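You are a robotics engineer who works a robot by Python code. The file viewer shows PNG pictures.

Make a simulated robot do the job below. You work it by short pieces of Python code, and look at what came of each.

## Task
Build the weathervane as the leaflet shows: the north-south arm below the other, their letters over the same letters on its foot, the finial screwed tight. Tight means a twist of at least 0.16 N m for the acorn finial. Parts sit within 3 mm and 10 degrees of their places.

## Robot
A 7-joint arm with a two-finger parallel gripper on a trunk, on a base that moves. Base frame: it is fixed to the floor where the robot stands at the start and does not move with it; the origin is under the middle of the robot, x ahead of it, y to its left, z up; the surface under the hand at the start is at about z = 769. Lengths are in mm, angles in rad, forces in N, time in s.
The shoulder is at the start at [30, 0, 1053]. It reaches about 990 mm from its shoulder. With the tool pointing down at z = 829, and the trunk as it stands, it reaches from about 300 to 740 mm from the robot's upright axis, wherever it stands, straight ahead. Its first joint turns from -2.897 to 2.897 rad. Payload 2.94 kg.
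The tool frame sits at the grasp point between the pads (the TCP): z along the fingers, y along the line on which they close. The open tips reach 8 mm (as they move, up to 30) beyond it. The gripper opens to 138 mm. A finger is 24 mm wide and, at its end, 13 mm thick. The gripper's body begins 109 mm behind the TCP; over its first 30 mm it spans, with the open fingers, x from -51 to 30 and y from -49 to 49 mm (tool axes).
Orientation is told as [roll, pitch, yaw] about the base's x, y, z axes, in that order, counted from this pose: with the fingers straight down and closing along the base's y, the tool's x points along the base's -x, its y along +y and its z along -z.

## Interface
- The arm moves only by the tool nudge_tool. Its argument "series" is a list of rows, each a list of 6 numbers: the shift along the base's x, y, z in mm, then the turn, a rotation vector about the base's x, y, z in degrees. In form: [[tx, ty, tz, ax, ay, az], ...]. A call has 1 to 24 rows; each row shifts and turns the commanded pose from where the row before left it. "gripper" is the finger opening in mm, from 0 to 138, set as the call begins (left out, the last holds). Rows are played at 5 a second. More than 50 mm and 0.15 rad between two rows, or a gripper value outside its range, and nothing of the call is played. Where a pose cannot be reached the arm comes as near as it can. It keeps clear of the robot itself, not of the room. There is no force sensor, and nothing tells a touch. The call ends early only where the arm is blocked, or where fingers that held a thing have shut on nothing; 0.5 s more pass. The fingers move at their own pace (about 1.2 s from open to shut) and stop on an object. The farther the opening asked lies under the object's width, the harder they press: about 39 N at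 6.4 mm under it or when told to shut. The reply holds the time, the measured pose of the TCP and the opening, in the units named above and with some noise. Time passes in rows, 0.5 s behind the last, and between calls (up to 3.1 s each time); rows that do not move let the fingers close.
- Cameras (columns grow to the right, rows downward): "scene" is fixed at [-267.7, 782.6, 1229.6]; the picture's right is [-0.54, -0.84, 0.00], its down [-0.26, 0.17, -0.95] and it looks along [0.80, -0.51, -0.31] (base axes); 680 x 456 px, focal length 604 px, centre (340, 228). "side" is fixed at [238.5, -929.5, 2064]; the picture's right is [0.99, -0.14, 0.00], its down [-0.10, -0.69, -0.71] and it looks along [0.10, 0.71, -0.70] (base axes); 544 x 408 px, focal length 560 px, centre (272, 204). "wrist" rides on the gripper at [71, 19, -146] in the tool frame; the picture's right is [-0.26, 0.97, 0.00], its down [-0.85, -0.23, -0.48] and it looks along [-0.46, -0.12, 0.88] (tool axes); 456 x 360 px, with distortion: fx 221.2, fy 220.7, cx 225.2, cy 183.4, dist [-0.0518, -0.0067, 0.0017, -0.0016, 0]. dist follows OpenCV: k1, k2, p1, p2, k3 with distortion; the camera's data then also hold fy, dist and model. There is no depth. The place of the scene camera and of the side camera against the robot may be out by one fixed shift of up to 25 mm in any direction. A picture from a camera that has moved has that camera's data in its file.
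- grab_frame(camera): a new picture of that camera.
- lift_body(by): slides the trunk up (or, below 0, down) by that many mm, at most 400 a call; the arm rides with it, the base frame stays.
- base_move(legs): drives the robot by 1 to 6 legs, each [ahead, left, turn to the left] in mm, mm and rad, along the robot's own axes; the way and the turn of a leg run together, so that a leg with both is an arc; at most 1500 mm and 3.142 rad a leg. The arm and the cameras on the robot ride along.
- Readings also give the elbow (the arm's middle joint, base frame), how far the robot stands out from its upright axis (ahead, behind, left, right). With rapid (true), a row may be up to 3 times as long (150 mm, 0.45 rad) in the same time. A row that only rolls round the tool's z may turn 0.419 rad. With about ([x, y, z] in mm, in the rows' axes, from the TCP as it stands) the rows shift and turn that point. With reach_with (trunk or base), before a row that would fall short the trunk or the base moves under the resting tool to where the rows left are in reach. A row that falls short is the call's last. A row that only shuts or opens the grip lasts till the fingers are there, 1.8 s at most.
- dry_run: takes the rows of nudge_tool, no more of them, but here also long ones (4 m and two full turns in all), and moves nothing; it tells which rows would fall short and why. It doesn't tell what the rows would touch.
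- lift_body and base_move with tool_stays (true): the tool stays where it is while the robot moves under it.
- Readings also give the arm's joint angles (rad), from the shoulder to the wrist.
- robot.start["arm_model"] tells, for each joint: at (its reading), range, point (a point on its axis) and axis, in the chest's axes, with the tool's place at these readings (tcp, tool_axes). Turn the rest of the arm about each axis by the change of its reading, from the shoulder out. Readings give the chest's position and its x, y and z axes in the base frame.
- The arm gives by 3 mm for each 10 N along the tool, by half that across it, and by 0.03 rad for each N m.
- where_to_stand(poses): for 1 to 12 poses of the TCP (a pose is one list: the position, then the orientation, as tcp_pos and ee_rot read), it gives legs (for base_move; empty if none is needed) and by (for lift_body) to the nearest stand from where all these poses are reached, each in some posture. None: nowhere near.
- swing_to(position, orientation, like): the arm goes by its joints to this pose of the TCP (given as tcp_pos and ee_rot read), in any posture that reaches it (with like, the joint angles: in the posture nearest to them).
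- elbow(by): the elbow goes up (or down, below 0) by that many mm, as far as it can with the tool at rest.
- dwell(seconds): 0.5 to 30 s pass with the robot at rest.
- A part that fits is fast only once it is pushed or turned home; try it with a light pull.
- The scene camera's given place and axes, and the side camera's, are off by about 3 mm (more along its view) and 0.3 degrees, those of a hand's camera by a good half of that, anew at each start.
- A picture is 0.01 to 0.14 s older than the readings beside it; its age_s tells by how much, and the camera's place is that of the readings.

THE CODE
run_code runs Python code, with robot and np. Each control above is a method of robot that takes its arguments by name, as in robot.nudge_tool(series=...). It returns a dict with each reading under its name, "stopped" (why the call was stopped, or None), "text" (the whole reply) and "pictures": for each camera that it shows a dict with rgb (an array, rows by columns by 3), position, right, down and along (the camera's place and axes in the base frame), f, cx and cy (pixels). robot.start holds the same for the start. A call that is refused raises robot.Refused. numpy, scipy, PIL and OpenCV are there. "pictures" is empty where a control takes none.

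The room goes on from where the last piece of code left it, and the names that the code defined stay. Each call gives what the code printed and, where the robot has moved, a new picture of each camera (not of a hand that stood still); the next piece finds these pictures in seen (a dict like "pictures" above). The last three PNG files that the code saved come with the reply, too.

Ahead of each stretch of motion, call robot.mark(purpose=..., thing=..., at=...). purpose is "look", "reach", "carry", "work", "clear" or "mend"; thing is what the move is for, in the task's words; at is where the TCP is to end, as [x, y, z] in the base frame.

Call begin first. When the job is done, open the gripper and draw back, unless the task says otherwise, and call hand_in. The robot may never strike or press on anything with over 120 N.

Request:
begin()

```text
The code runs in /workdir/runs/start0.
time: 0.0
tcp_pos: [431.0, 3.6, 1023.5]
ee_rot: [0.0, 0.0, -0.001]
width: 137.9
joint angles: [-0.04, 0.096, -0.033, 1.899, 0.003, 1.147, 0.005]
elbow: [98.1, -2.3, 1408.4]
trunk travel left (down, up): [-274.0, 180.0]
robot x, y, heading: [-2.1, -1.4, -0.003]
stands out: [482.0, 283.0, 283.0, 283.0]
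chest position: [0.2, -0.2, 1054.4]
chest axes: [[1.0, 0.0, 0.0], [0.0, 1.0, 0.0], [0.0, 0.0, 1.0]]
at 0 s; pictures: scene, wrist, side
```

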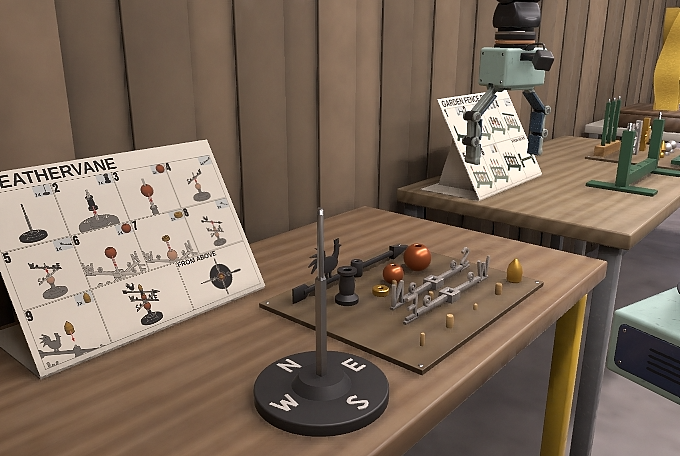

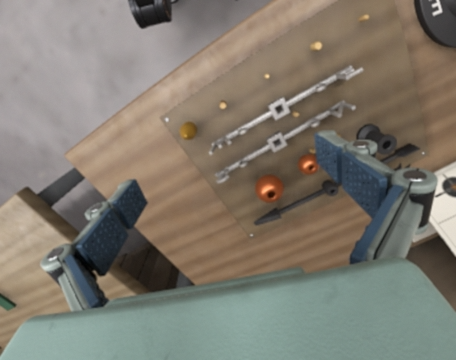

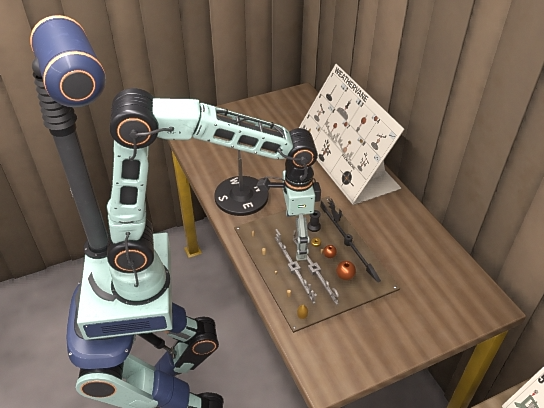

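```python
from PIL import Image
import cv2
print(robot.start.keys())
P=robot.start['pictures']
for k,v in P.items():
    print(k,{a:b for a,b in v.items() if a!='rgb'})
print(robot.start['arm_model'])
def crop(p,box,s,name):
    im=p['rgb'] if isinstance(p,dict) else p
    im=Image.fromarray(np.clip(im,0,255).astype(np.uint8)).crop(box)
    im=im.resize((im.width*s,im.height*s),Image.BICUBIC); im.save(name)
crop(P['scene'],(0,130,280,390),5,'a.png')
crop(P['scene'],(250,190,560,440),4,'b.png')
crop(P['wrist'],(150,0,456,250),4,'c.png')
```

```text
dict_keys(['stopped', 'text', 'time', 'tcp_pos', 'ee_rot', 'width', 'joint angles', 'elbow', 'trunk travel left (down, up)', 'robot x, y, heading', 'stands out', 'chest position', 'chest axes', 'pictures', 'arm_model'])
scene {'position': array([-267.7,  782.6, 1229.6]), 'right': array([-0.5403, -0.8415,  0.    ]), 'down': array([-0.2619,  0.1682, -0.9503]), 'along': array([ 0.7997, -0.5135, -0.3112]), 'f': 603.7, 'cx': 340.0, 'cy': 228.0, 'age_s': 0.11}
wrist {'position': array([ 359.3,   21.8, 1168.5]), 'right': array([2.614e-01, 9.653e-01, 4.000e-04]), 'down': array([ 0.849 , -0.2301,  0.4757]), 'along': array([ 0.4592, -0.124 , -0.8796]), 'f': 221.2, 'cx': 225.2, 'cy': 183.4, 'fy': 220.7, 'dist': array([-0.0518, -0.0067,  0.0017, -0.0016,  0.    ]), 'model': 'radial', 'age_s': 0.049}
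side {'position': array([ 238.5, -929.5, 2064. ]), 'right': array([ 0.9901, -0.1405,  0.    ]), 'down': array([-0.0982, -0.6923, -0.7149]), 'along': array([ 0.1004,  0.7078, -0.6992]), 'f': 560.5, 'cx': 272.0, 'cy': 204.0, 'age_s': 0.078}
{'at': [-0.03927, 0.09582, -0.03264, 1.89944, 0.00349, 1.14651, 0.00541], 'range': [[-2.86234, 2.86234], [-1.46608, 2.05949], [-2.56563, 2.56563], [0.03491, 2.56563], [-2.86234, 2.86234], [-2.00713, 2.00713], [-3.00197, 3.00197]], 'point': [[30.0, 0.0, -140.0], [30.0, 0.0, 0.0], [40.3, 0.4, 107.5], [98.4, 1.6, 355.1], [214.6, 2.3, 340.1], [431.5, 3.5, 242.1], [431.5, 3.5, 172.1]], 'axis': [[0.0, 0.0, -1.0], [-0.0393, 0.9992, 0.0], [0.0955, 0.0038, 0.9954], [-0.0068, 1.0, -0.0031], [0.9113, 0.0049, -0.4117], [-0.0054, 1.0, 0.0], [-0.0001, 0.0, -1.0]], 'slides': [False, False, False, False, False, False, False], 'tcp': [431.5, 3.5, -29.9], 'tool_axes': [[-1.0, 0.0, 0.0001], [0.0, 1.0, 0.0], [-0.0001, 0.0, -1.0]]}
at 0 s; pictures: a.png, b.png, c.png
```

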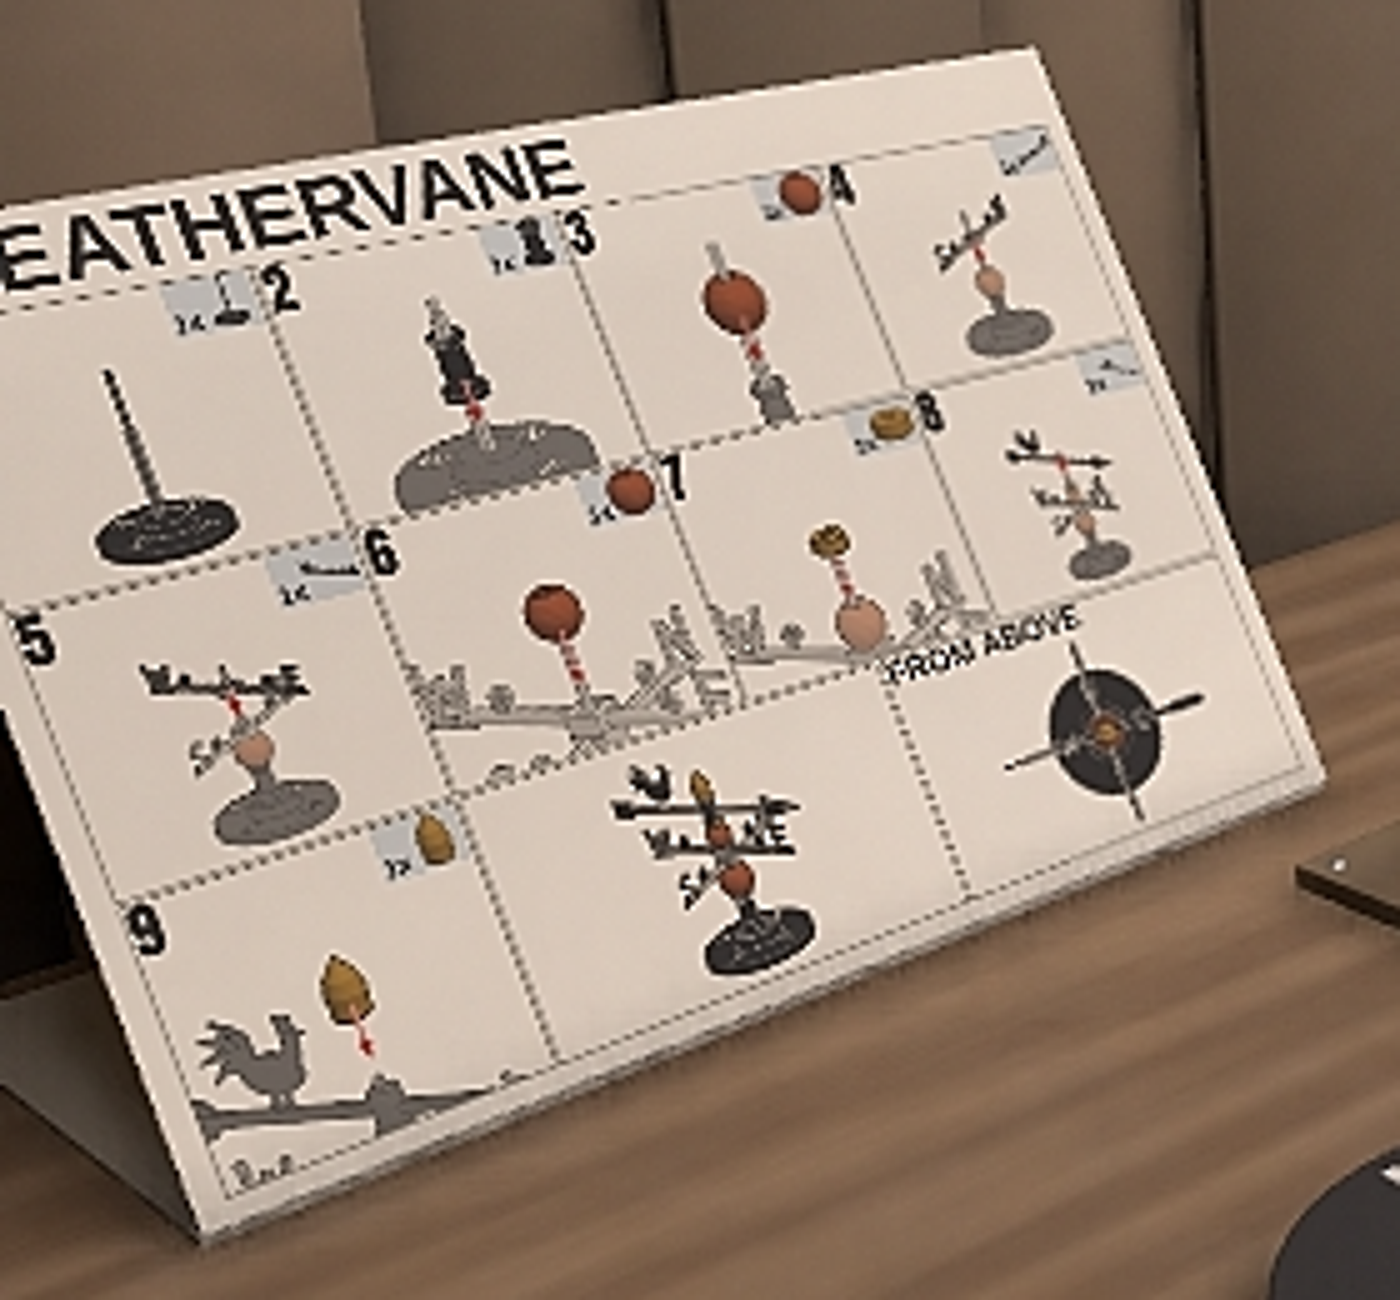

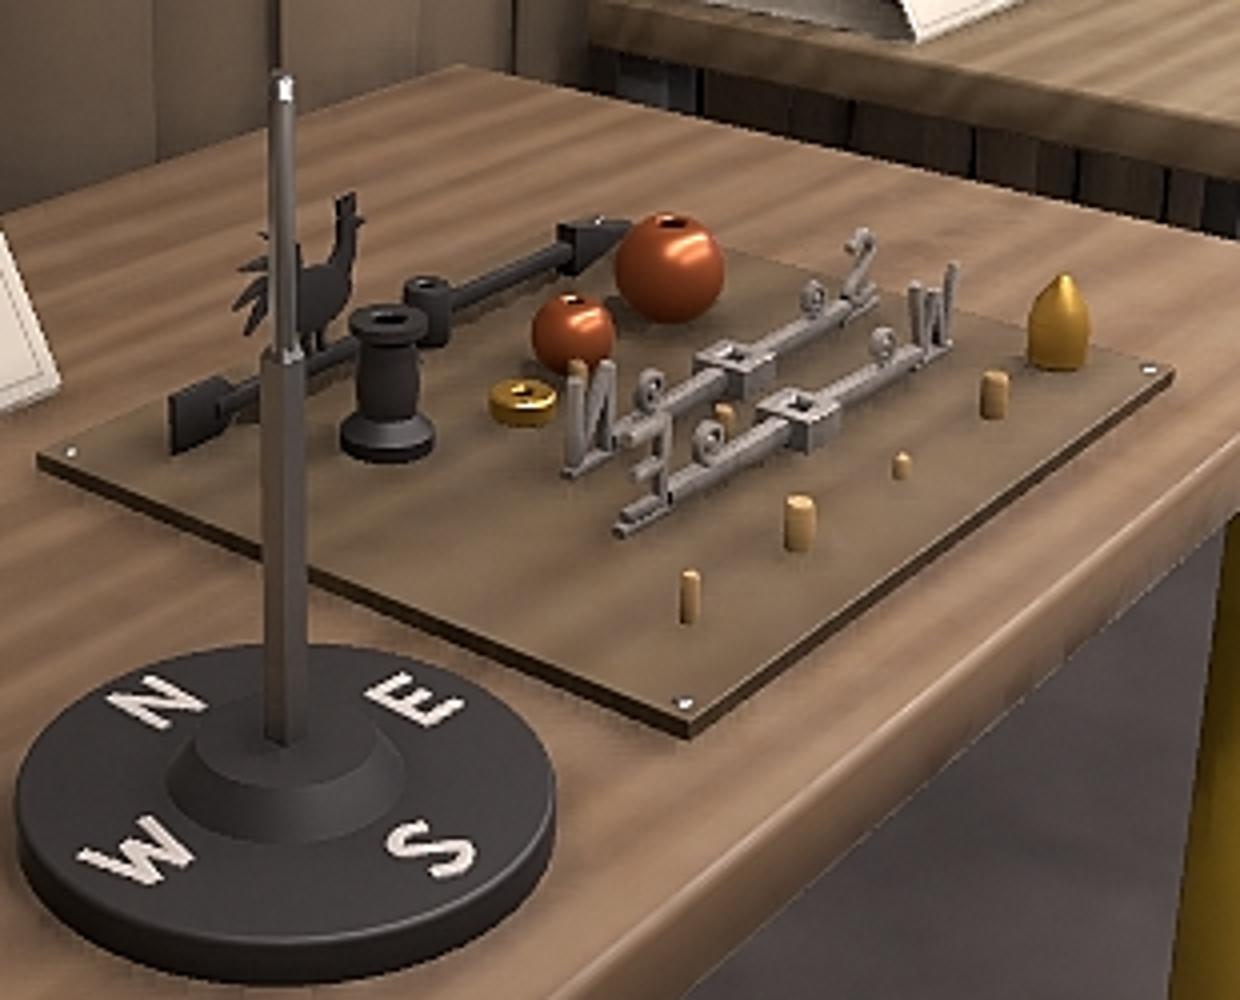

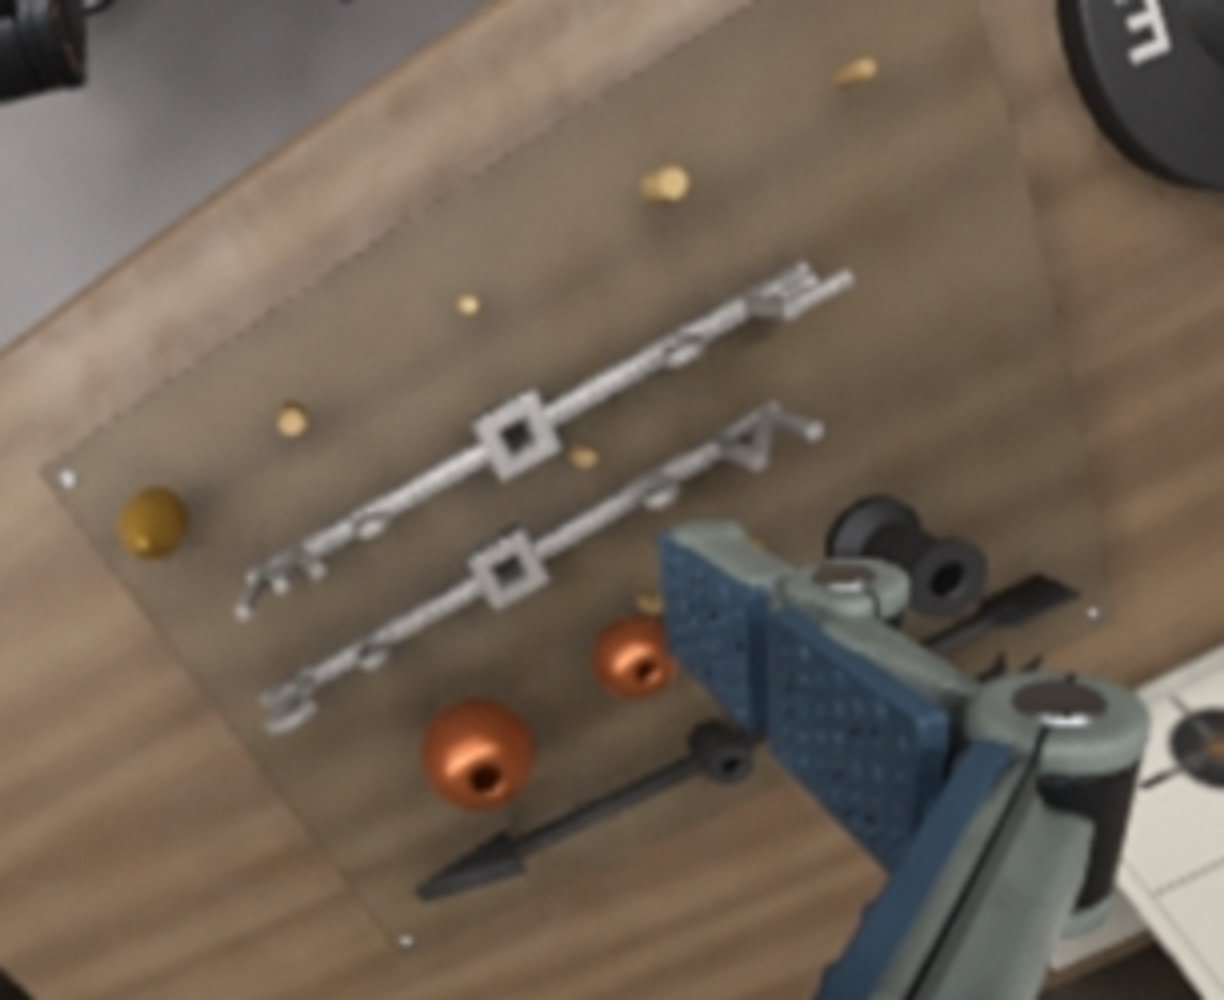

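```python
def grab(cam,n=6):
    ims=[];ps=[]
    for i in range(n):
        r=robot.grab_frame(camera=cam); p=r['pictures'][cam]; ims.append(p['rgb'].astype(np.float32)); ps.append(p)
    q=dict(ps[-1]); q['rgb']=np.mean(ims,0)
    for k in ['position','right','down','along']: q[k]=np.mean([p[k] for p in ps],0)
    q['reply']=r['text']
    return q
S0=grab('scene',12); D0=grab('side',12); W0=grab('wrist',12)
print(W0['reply']); print({a:b for a,b in W0.items() if a!='rgb'})
src=np.float32([[-45,178],[207,139],[265,286],[40,379]])
crop(S0,(0,130,280,390),5,'a.png')
crop(D0,(200,50,420,340),5,'b.png')
crop(S0,(270,195,550,385),6,'c.png')
```

```text
taken
{'position': array([ 359.3,   21.8, 1168.5]), 'right': array([2.614e-01, 9.653e-01, 4.000e-04]), 'down': array([ 0.849 , -0.2301,  0.4757]), 'along': array([ 0.4592, -0.124 , -0.8796]), 'f': 221.2, 'cx': 225.2, 'cy': 183.4, 'fy': 220.7, 'dist': array([-0.0518, -0.0067,  0.0017, -0.0016,  0.    ]), 'model': 'radial', 'age_s': 0.049, 'reply': 'taken'}
at 0 s; pictures: a.png, b.png, c.png
```

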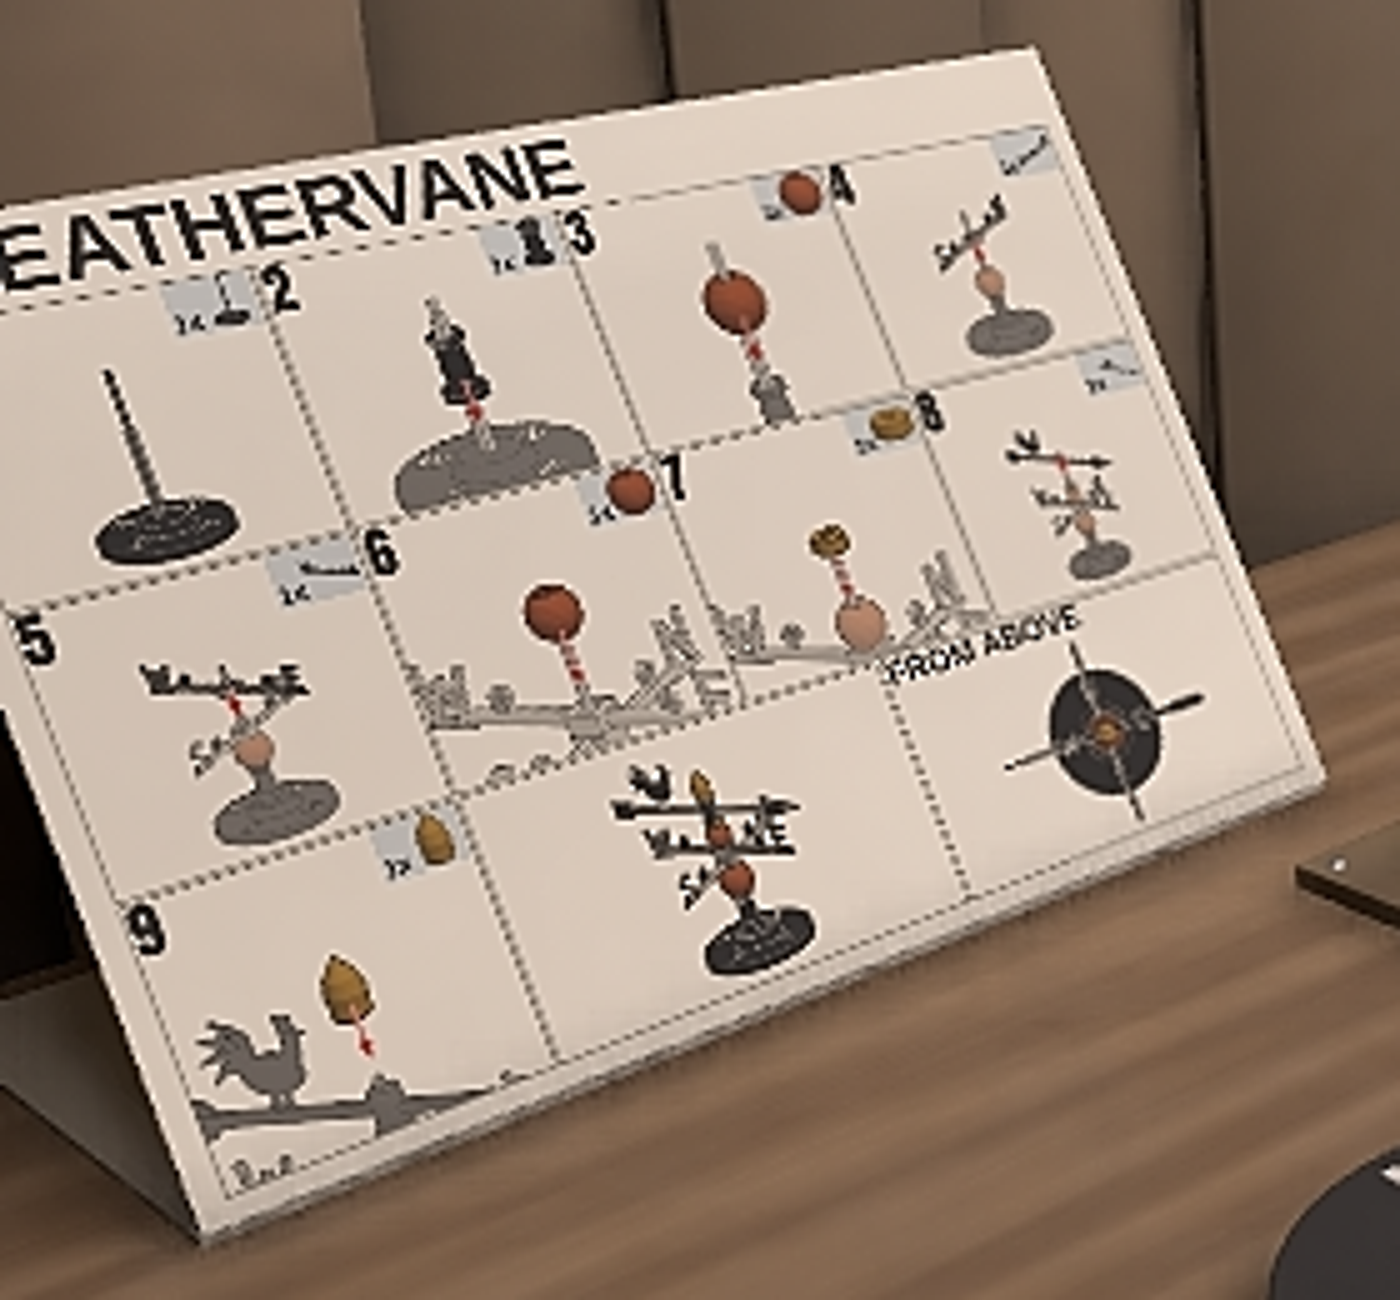

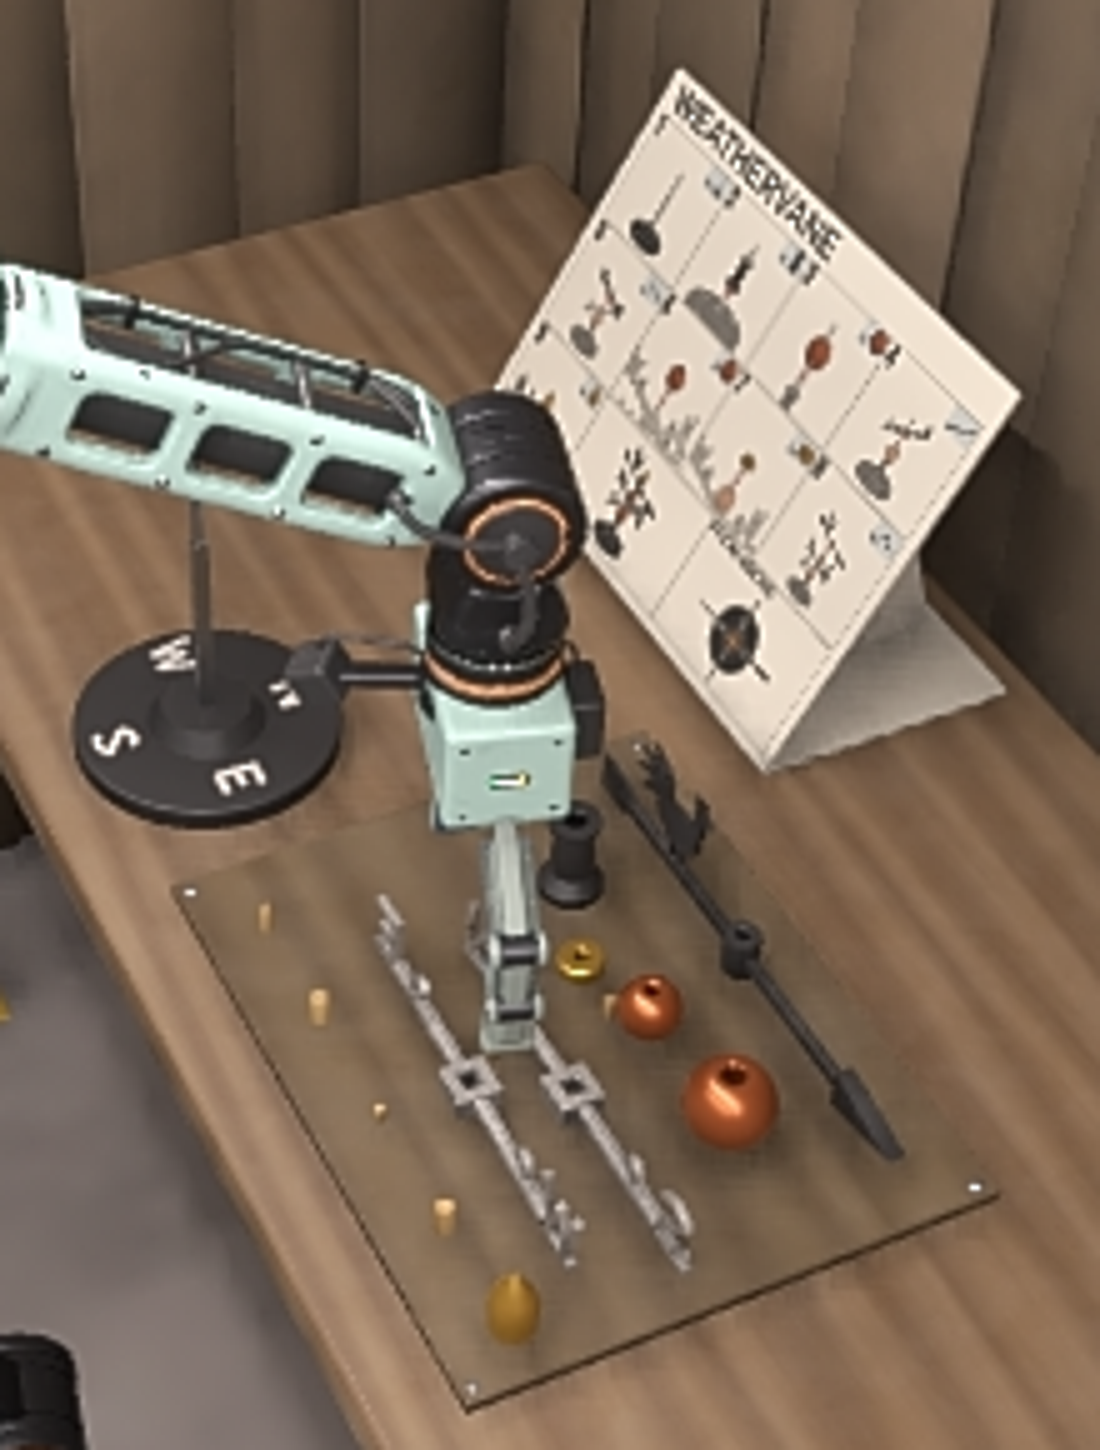

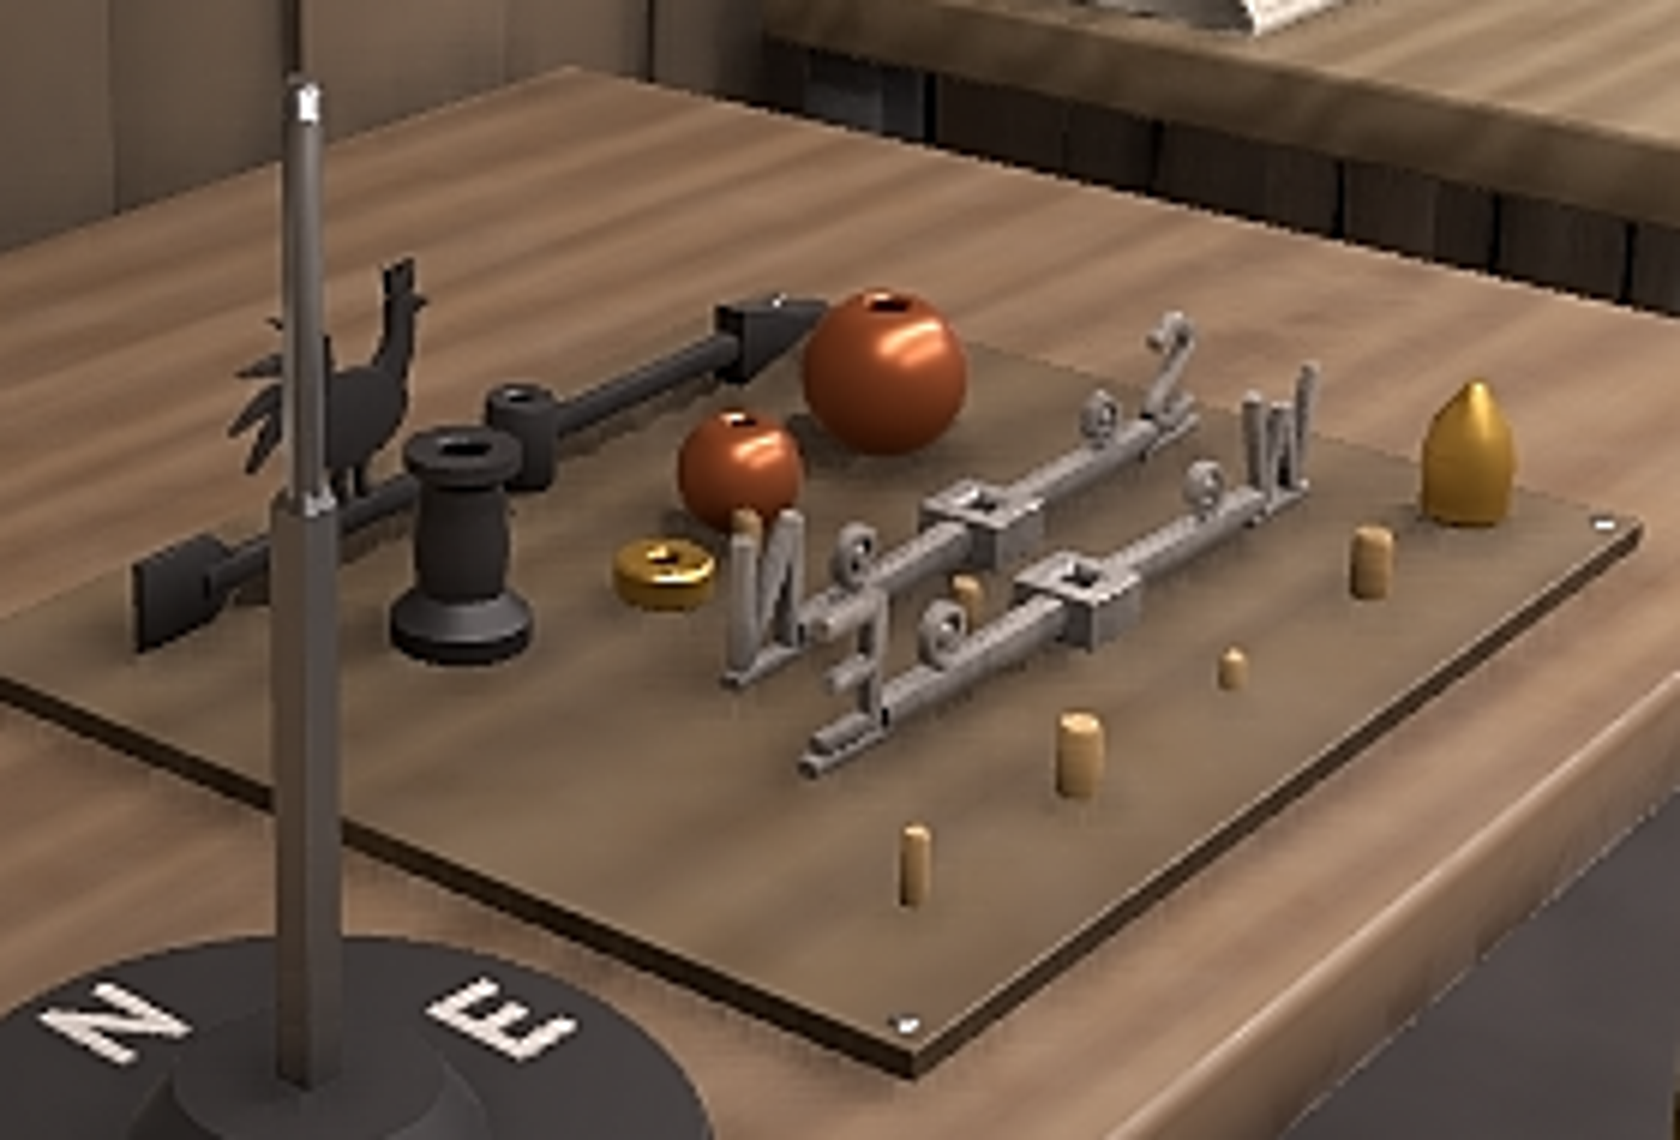

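```python
from PIL import ImageDraw
from scipy.spatial.transform import Rotation as Rot
from scipy.optimize import least_squares
def gcrop(p,box,s,name=None,step=10,pts=None,gamma=1.0,lines=None):
    im=p['rgb'] if isinstance(p,dict) else p
    im=255*(np.clip(im,0,255)/255.)**gamma
    im=Image.fromarray(im.astype(np.uint8)).crop(box)
    im=im.resize((im.width*s,im.height*s),Image.BICUBIC)
    d=ImageDraw.Draw(im)
    for x in range(-(-box[0]//step)*step,box[2],step):
        X=(x-box[0])*s; d.line([(X,0),(X,8)],fill=(0,255,255)); d.text((X+2,8),str(x),fill=(0,255,255))
    for y in range(-(-box[1]//step)*step,box[3],step):
        Y=(y-box[1])*s; d.line([(0,Y),(8,Y)],fill=(0,255,255)); d.text((10,Y-5),str(y),fill=(0,255,255))
    if pts is not None:
        for (u,v) in pts:
            X=(u-box[0])*s;Y=(v-box[1])*s
            d.line([(X-5,Y),(X+5,Y)],fill=(0,255,0)); d.line([(X,Y-5),(X,Y+5)],fill=(0,255,0))
    if lines is not None:
        for L in lines:
            d.line([((u-box[0])*s,(v-box[1])*s) for u,v in L],fill=(0,255,0))
    if name: im.save(name)
    return im
gcrop(W0,(155,0,456,250),5,'a.png')
gcrop(D0,(225,180,410,340),8,'b.png')
gcrop(D0,(205,140,285,225),12,'c.png',gamma=0.6)
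```

```text
at 0 s; pictures: a.png, b.png, c.png
```

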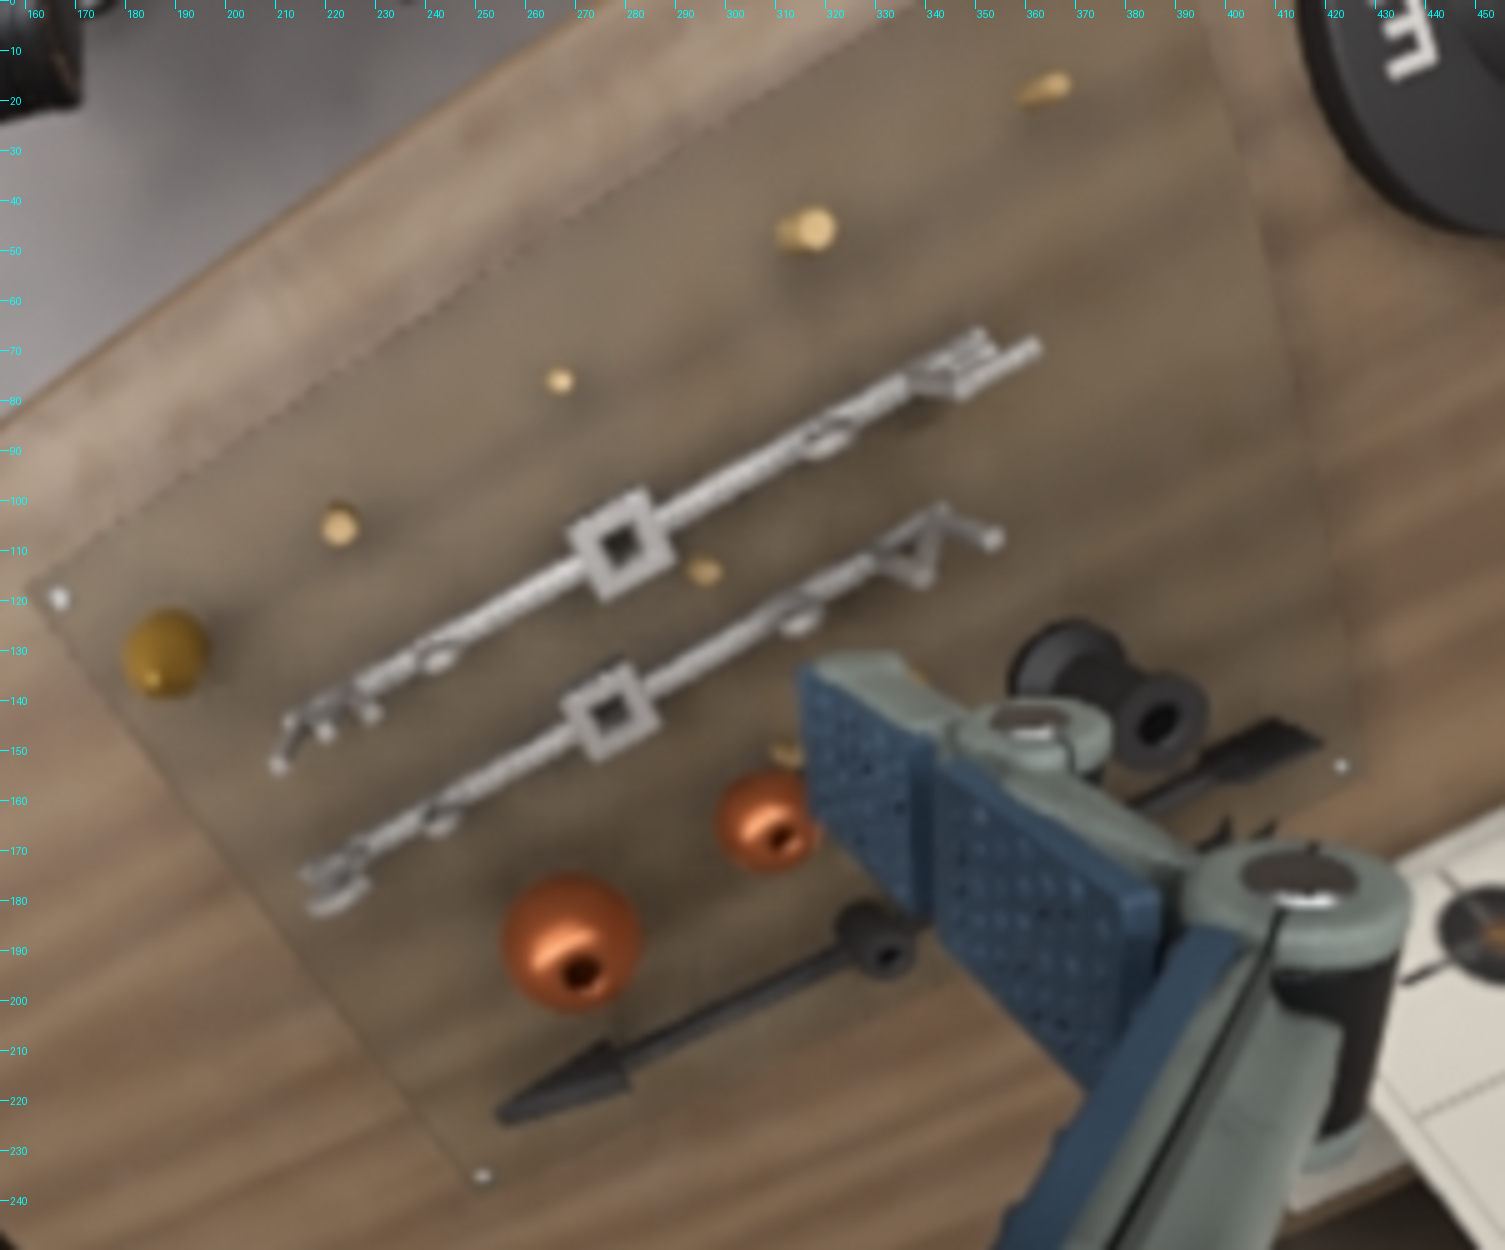

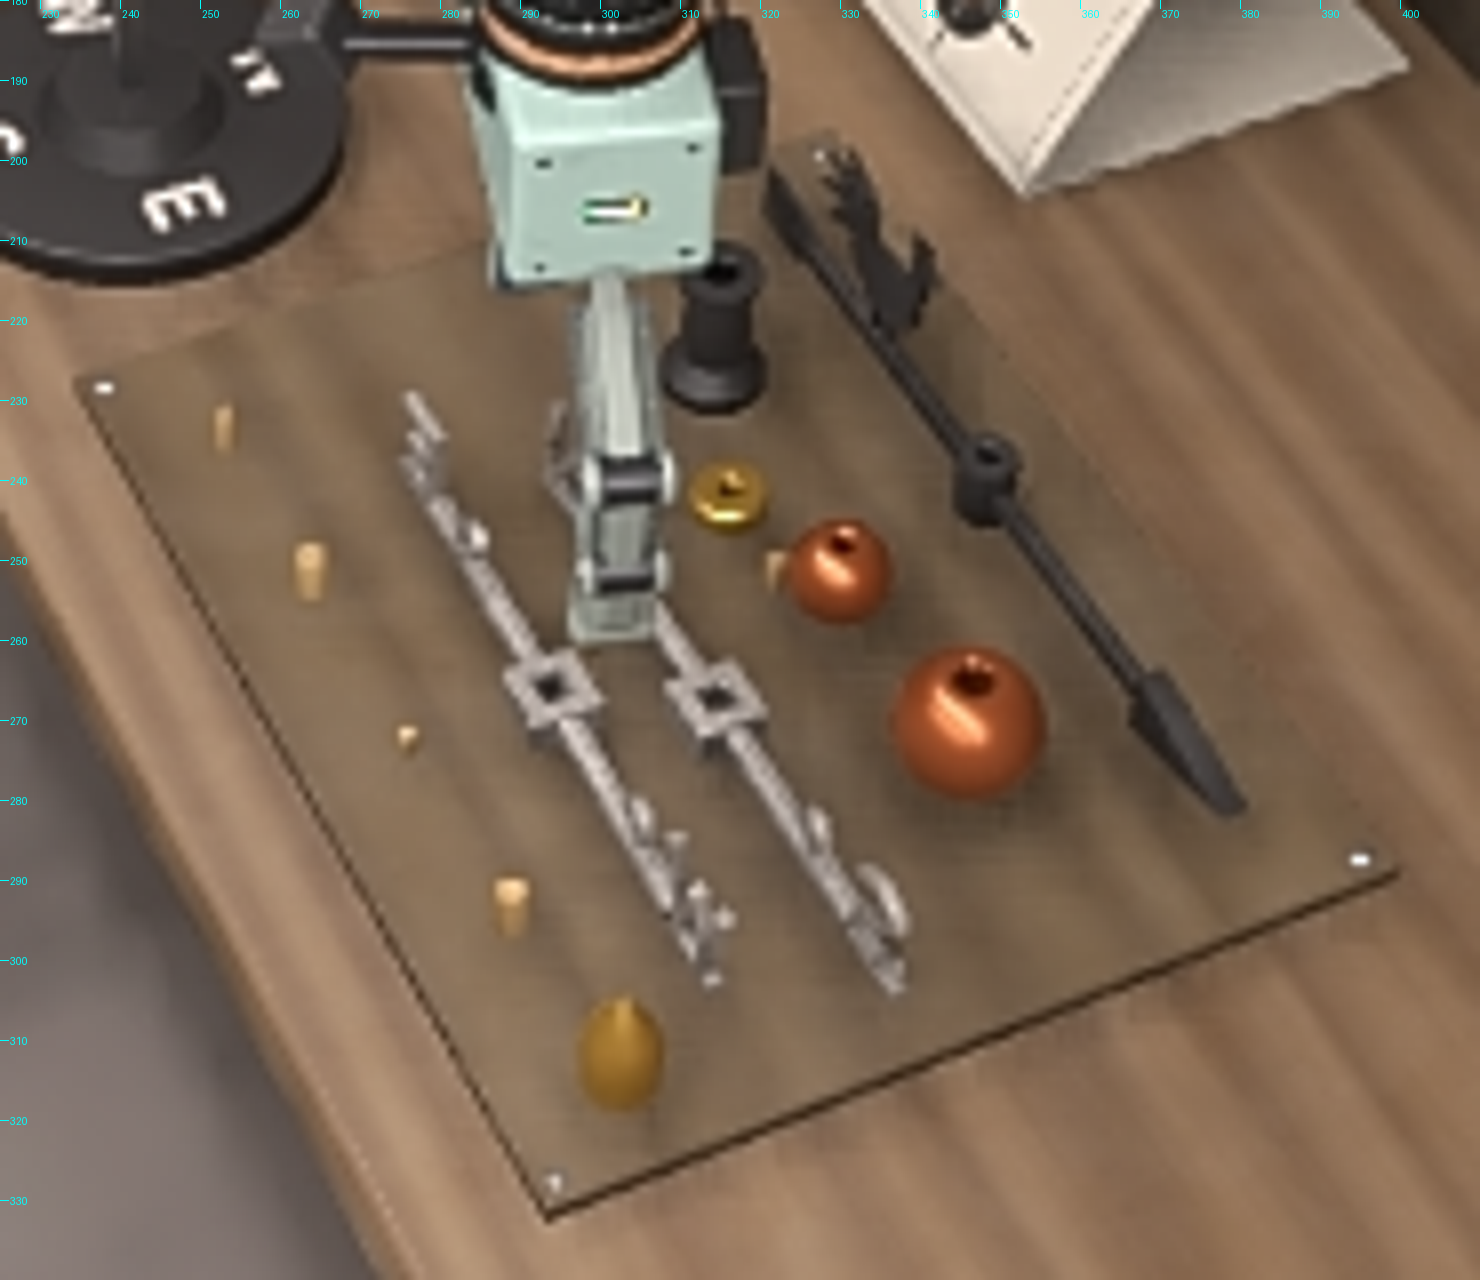

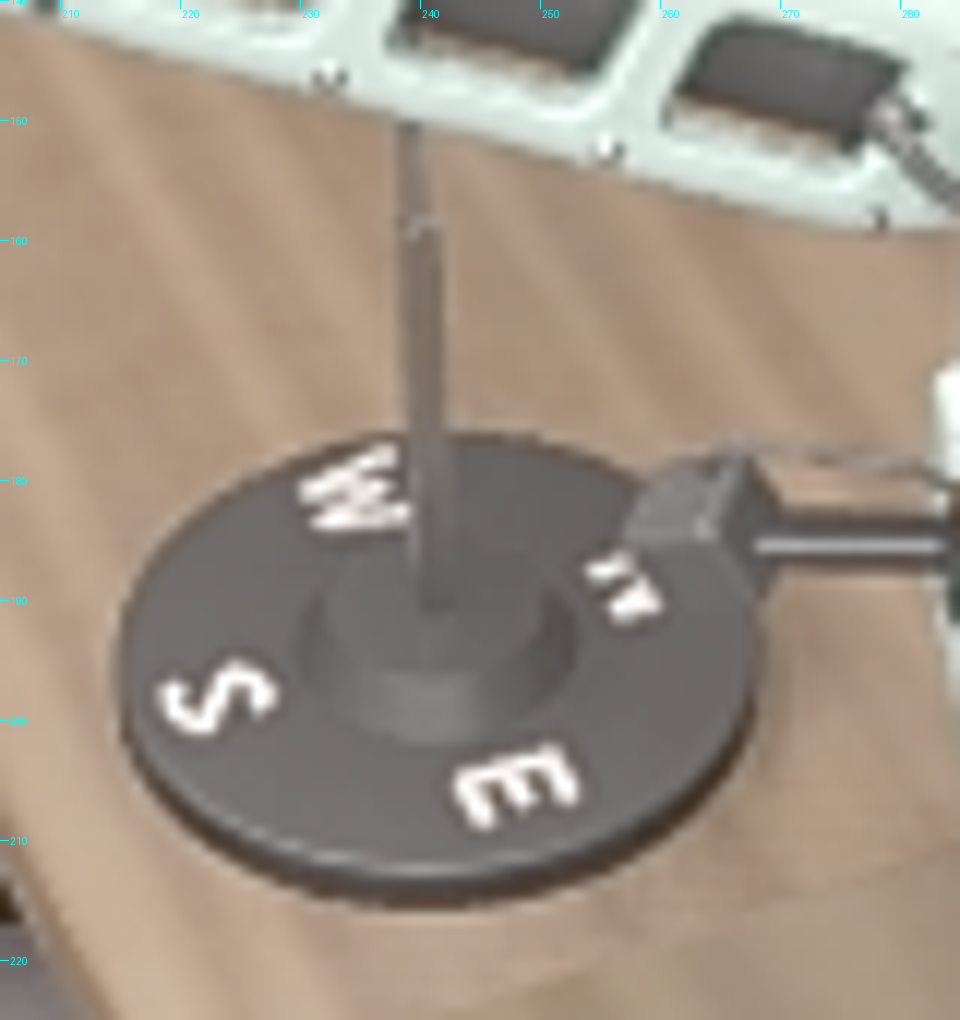

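```python
def camR(p):
    R=np.array([p['right'],p['down'],p['along']]).T
    U,_,Vt=np.linalg.svd(R); return U@Vt
def proj(p,X):
    X=np.atleast_2d(np.array(X,float)); c=(X-p['position'])@camR(p)
    x=c[:,0]/c[:,2];y=c[:,1]/c[:,2]
    if 'dist' in p:
        k1,k2,p1,p2,k3=p['dist'];r2=x*x+y*y;g=1+k1*r2+k2*r2*r2
        x,y=x*g+2*p1*x*y+p2*(r2+2*x*x), y*g+p1*(r2+2*y*y)+2*p2*x*y
    return np.c_[p['f']*x+p['cx'],p.get('fy',p['f'])*y+p['cy']]
def ray(p,uv):
    uv=np.atleast_2d(np.array(uv,float))
    K=np.array([[p['f'],0,p['cx']],[0,p.get('fy',p['f']),p['cy']],[0,0,1]])
    n=cv2.undistortPointsIter(uv.reshape(-1,1,2),K,np.array(p.get('dist',np.zeros(5))),None,None,(3,50,1e-9)).reshape(-1,2) if hasattr(cv2,'undistortPointsIter') else cv2.undistortPoints(uv.reshape(-1,1,2),K,np.array(p.get('dist',np.zeros(5)))).reshape(-1,2)
    d=np.c_[n,np.ones(len(n))]@camR(p).T
    return d/np.linalg.norm(d,axis=1)[:,None]
def onz(p,uv,z):
    d=ray(p,uv); t=(z-p['position'][2])/d[:,2]; return np.squeeze(p['position']+d*t[:,None])
def adj(p,t,r,local=False):
    q=dict(p);R=camR(p)
    q['position']=p['position']+(R@t if local else t)
    R2=R@Rot.from_rotvec(np.radians(r)).as_matrix()
    q['right'],q['down'],q['along']=R2.T
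    return q
def tri(obs):
    A=np.zeros((3,3));b=np.zeros(3)
    for p,uv in obs:
        d=ray(p,uv)[0];M=np.eye(3)-np.outer(d,d);A+=M;b+=M@p['position']
    return np.linalg.solve(A,b)
def cv(box,s,d): return {k:(box[0]+v[0]/s,box[1]+v[1]/s) for k,v in d.items()}
oS=cv((270,195),6,dict(s1=(907,1024),s2=(1603,524),s3=(778,301),big=(886,372),small=(741,472),fin=(1477,382),pA=(915,831),pB=(1080,721),pC=(1232,654),pD=(1372,534),pE=(965,583),ew=(1078,575),ns=(982,500),spool=(464,446),arrow=(520,395),collar=(665,556),bigh=(886,301),smallh=(741,419),msh=(305,503)))
oS.update(cv((250,190),4,dict(s4=(71,452),E=(415,700),S=(432,848),W=(140,853))))
oW=cv((155,0),5,dict(s2=(59,598),s3=(482,1175),s4=(1341,766),big=(571,942),small=(768,822),fin=(151,680),pA=(1058,84),pB=(817,229),pC=(560,381),pD=(339,527),pE=(707,572),ew=(621,544),ns=(611,711),spool=(1158,721),arrow=(887,955),bigh=(580,971),smallh=(781,837),E=(1405,35)))
oD=cv((225,180),8,dict(s1=(104,387),s2=(555,1183),s3=(1359,859),s4=(820,155),big=(968,722),small=(840,571),fin=(625,1003),pA=(224,412),pB=(311,552),pC=(407,734),pD=(512,888),ew=(551,686),ns=(715,697),spool=(720,272),arrow=(988,456),collar=(728,488),bigh=(973,680),smallh=(843,543)))
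oD.update(cv((205,140),12,dict(E=(516,785),S=(217,698),W=(355,492),msh=(418,225))))
del oW['E']
VIEWS=[('scene',S0,oS),('side',D0,oD),('wrist',W0,oW)]
CAL=np.zeros(21)
def cal(p,x=None):
    x=CAL if x is None else x
    if 'dist' in p: return adj(p,x[15:18],x[18:21],True)
    if p['cx']==340: return adj(p,x[0:3]+x[3:6],x[6:9])
    return adj(p,x[0:3]+x[9:12],x[12:15])
def bundle(verbose=True):
    global CAL,PT,VC
    names=sorted({k for _,_,o in VIEWS for k in o if sum(k in oo for _,_,oo in VIEWS)>1})
    X0=np.array([tri([(cal(p),o[k]) for _,p,o in VIEWS if k in o]) for k in names])
    wi=[i for i,v in enumerate(VIEWS) if v[0]=='wrist']
    n0=21+6*len(wi)
    sig=np.r_[[14]*3,[4]*3,[.3]*3,[4]*3,[.3]*3,[1.8]*3,[.2]*3,([.3]*3+[.06]*3)*len(wi)]
    def cams(x):
        out=[]
        for i,(c,p,o) in enumerate(VIEWS):
            q=cal(p,x)
            if c=='wrist':
                j=21+6*wi.index(i); q=adj(q,x[j:j+3],x[j+3:j+6])
            out.append(q)
        return out
    def res(x):
        X=x[n0:].reshape(-1,3);r=[x[:n0]/sig]
        for q,(c,p,o) in zip(cams(x),VIEWS):
            ks=[k for k in o if k in names]
            r.append(((proj(q,X[[names.index(k) for k in ks]])-np.array([o[k] for k in ks]))/0.3).ravel())
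        zs=np.array([X[names.index(k),2] for k in ['s1','s2','s3','s4']])
        r.append((zs-zs.mean())/0.2); r.append([(zs.mean()-769.5)/3])
        return np.concatenate(r)
    s=least_squares(res,np.r_[CAL,np.zeros(n0-21),X0.ravel()],loss='soft_l1',f_scale=2)
    CAL=s.x[:21];PT=dict(zip(names,s.x[n0:].reshape(-1,3)));VC=cams(s.x)
    sd=np.sqrt(np.diag(np.linalg.inv(s.jac.T@s.jac)))
    if verbose:
        print('cost',s.cost,'\n',CAL.reshape(-1,3).round(2),'sd wrist',sd[15:21].round(2))
        for i,k in enumerate(names):
            print(k,PT[k].round(1),sd[n0+3*i:n0+3*i+3].round(1),[round(float(np.linalg.norm(proj(q,PT[k])[0]-o[k])),1) for q,(c,p,o) in zip(VC,VIEWS) if k in o])
np.set_printoptions(suppress=True,linewidth=160)
bundle()
```

```text
cost 14.749553923481423 
 [[ -3.91   2.23 -12.22]
 [ -0.79  -0.04   0.68]
 [  0.16   0.1   -0.17]
 [  0.47   0.23  -1.62]
 [  0.02   0.02  -0.1 ]
 [ -0.02   0.44  -0.66]
 [  0.01  -0.17  -0.03]] sd wrist [1.79 1.77 1.67 0.16 0.16 0.14]
E [340.2 366.4 776.8] [2.4 2.4 2.1] [0.1, 0.2]
S [263.3 411.7 777.2] [2.4 2.5 2.1] [0.0, 0.0]
W [309.  490.6 777.9] [2.5 2.6 2.1] [0.1, 0.2]
arrow [624.2 167.9 798.4] [2.5 2.3 2. ] [0.2, 0.1, 0.2]
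big [587.6  47.4 794.2] [2.4 2.2 2. ] [0.3, 0.1, 0.2]
bigh [587.3  47.4 818.3] [2.4 2.2 2. ] [0.5, 0.1, 0.4]
collar [527.9 181.1 781.1] [2.4 2.3 2. ] [0.0, 0.0]
ew [444.9  91.9 784.9] [2.2 2.1 2. ] [0.0, 0.1, 0.1]
fin [441.4 -69.5 814.1] [2.2 2.2 2. ] [0.2, 0.2, 0.1]
msh [326.  427.2 925.3] [2.5 2.5 1.9] [0.0, 0.0]
ns [502.3  78.9 785.3] [2.3 2.2 2. ] [0.1, 0.1, 0.1]
pA [343.2 240.  788.5] [2.2 2.3 1.9] [0.1, 0.2, 0.1]
pB [366.3 164.  789.3] [2.2 2.2 1.9] [0.1, 0.0, 0.1]
pC [390.6  82.4 778.5] [2.2 2.1 2. ] [0.2, 0.0, 0.2]
pD [415.    1.7 788.2] [2.2 2.1 2. ] [0.1, 0.3, 0.1]
pE [462.5 119.8 782.2] [2.2 2.2 2. ] [0.1, 0.1]
s1 [299.5 278.2 767.8] [2.3 2.4 1.9] [0.1, 0.1]
s2 [ 414.4 -103.5  767.7] [2.2 2.2 1.9] [0.1, 0.6, 0.3]
s3 [718.9 -12.4 767.8] [2.7 2.4 1.9] [0.1, 0.2, 0.2]
s4 [604.8 369.1 767.8] [2.6 2.6 1.9] [0.2, 0.1, 0.2]
small [559.5 129.4 786.6] [2.4 2.3 2. ] [0.5, 0.2, 0.4]
smallh [559.  129.2 803.7] [2.4 2.2 2. ] [0.2, 0.2, 0.2]
spool [535.  249.1 828.7] [2.3 2.3 1.9] [0.0, 0.2, 0.1]
at 0 s; pictures: none, as the robot has not moved
```

```python
def elev(p,c,z0,z1,w,s=10,name=None,gamma=0.8,u=None):
    # picture rectified on the upright plane through c facing the camera
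    c=np.array(c[:2]);d=c-p['position'][:2];d/=np.linalg.norm(d)
    if u is None: u=np.array([d[1],-d[0]])
    a=np.arange(-w,w,1/s)+.5/s;z=np.arange(z1,z0,-1/s)-.5/s
    A,Z=np.meshgrid(a,z);X=np.c_[c[0]+A.ravel()*u[0],c[1]+A.ravel()*u[1],Z.ravel()]
    uv=proj(p,X).astype(np.float32)-0.5
    im=cv2.remap(p['rgb'].astype(np.float32),uv[:,0].reshape(A.shape),uv[:,1].reshape(A.shape),cv2.INTER_CUBIC)
    im=Image.fromarray((255*(np.clip(im,0,255)/255)**gamma).astype(np.uint8));d=ImageDraw.Draw(im)
    for zz in range(int(np.ceil(z0/10))*10,int(z1),10):
        Y=(z1-zz)*s;d.line([(0,Y),(14,Y)],fill=(0,255,255));d.text((16,Y-5),str(zz),fill=(0,255,255)); d.line([(w*s-3,Y),(w*s+3,Y)],fill=(0,255,0))
    for aa in range(-int(w//5)*5,int(w),5):
        X=(aa+w)*s;d.line([(X,0),(X,10)],fill=(0,255,255));d.text((X+2,10),str(aa),fill=(0,255,255))
    if name: im.save(name)
    return im
def plan(p,c,z,w,s=5,name=None,gamma=0.8,h=None,step=10):
    # top view, x to the right, y up
    h=h or w
    a=np.arange(-w,w,1/s)+.5/s;b=np.arange(h,-h,-1/s)-.5/s
    A,B=np.meshgrid(a,b);X=np.c_[c[0]+A.ravel(),c[1]+B.ravel(),np.full(A.size,z)]
    uv=proj(p,X).astype(np.float32)-0.5
    im=cv2.remap(p['rgb'].astype(np.float32),uv[:,0].reshape(A.shape),uv[:,1].reshape(A.shape),cv2.INTER_CUBIC)
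    im=Image.fromarray((255*(np.clip(im,0,255)/255)**gamma).astype(np.uint8));d=ImageDraw.Draw(im)
    for xx in range(int(np.ceil((c[0]-w)/step))*step,int(c[0]+w),step):
        X=(xx-c[0]+w)*s;d.line([(X,0),(X,10)],fill=(0,255,255));d.text((X+2,10),str(xx),fill=(0,255,255))
    for yy in range(int(np.ceil((c[1]-h)/step))*step,int(c[1]+h),step):
        Y=(c[1]+h-yy)*s;d.line([(0,Y),(10,Y)],fill=(0,255,255));d.text((12,Y-5),str(yy),fill=(0,255,255))
    d.line([(w*s-5,h*s),(w*s+5,h*s)],fill=(0,255,0));d.line([(w*s,h*s-5),(w*s,h*s+5)],fill=(0,255,0))
    if name: im.save(name)
    return im
def hcat(ims,name):
    W=sum(i.width for i in ims);H=max(i.height for i in ims);o=Image.new('RGB',(W,H));x=0
    for i in ims: o.paste(i,(x,0));x+=i.width
    o.save(name)
Sc=cal(S0)
hcat([elev(Sc,PT['msh'],900,1030,20,9),elev(Sc,PT['msh'],750,880,45,9)],'a.png')
hcat([elev(Sc,PT[k],755,845,w,7) for k,w in [('spool',24),('big',30),('small',22),('collar',18),('arrow',18),('fin',20)]],'b.png')
plan(Sc,PT['msh'],777,100,5,'c.png')
```

```text
at 0 s; pictures: a.png, b.png, c.png
```

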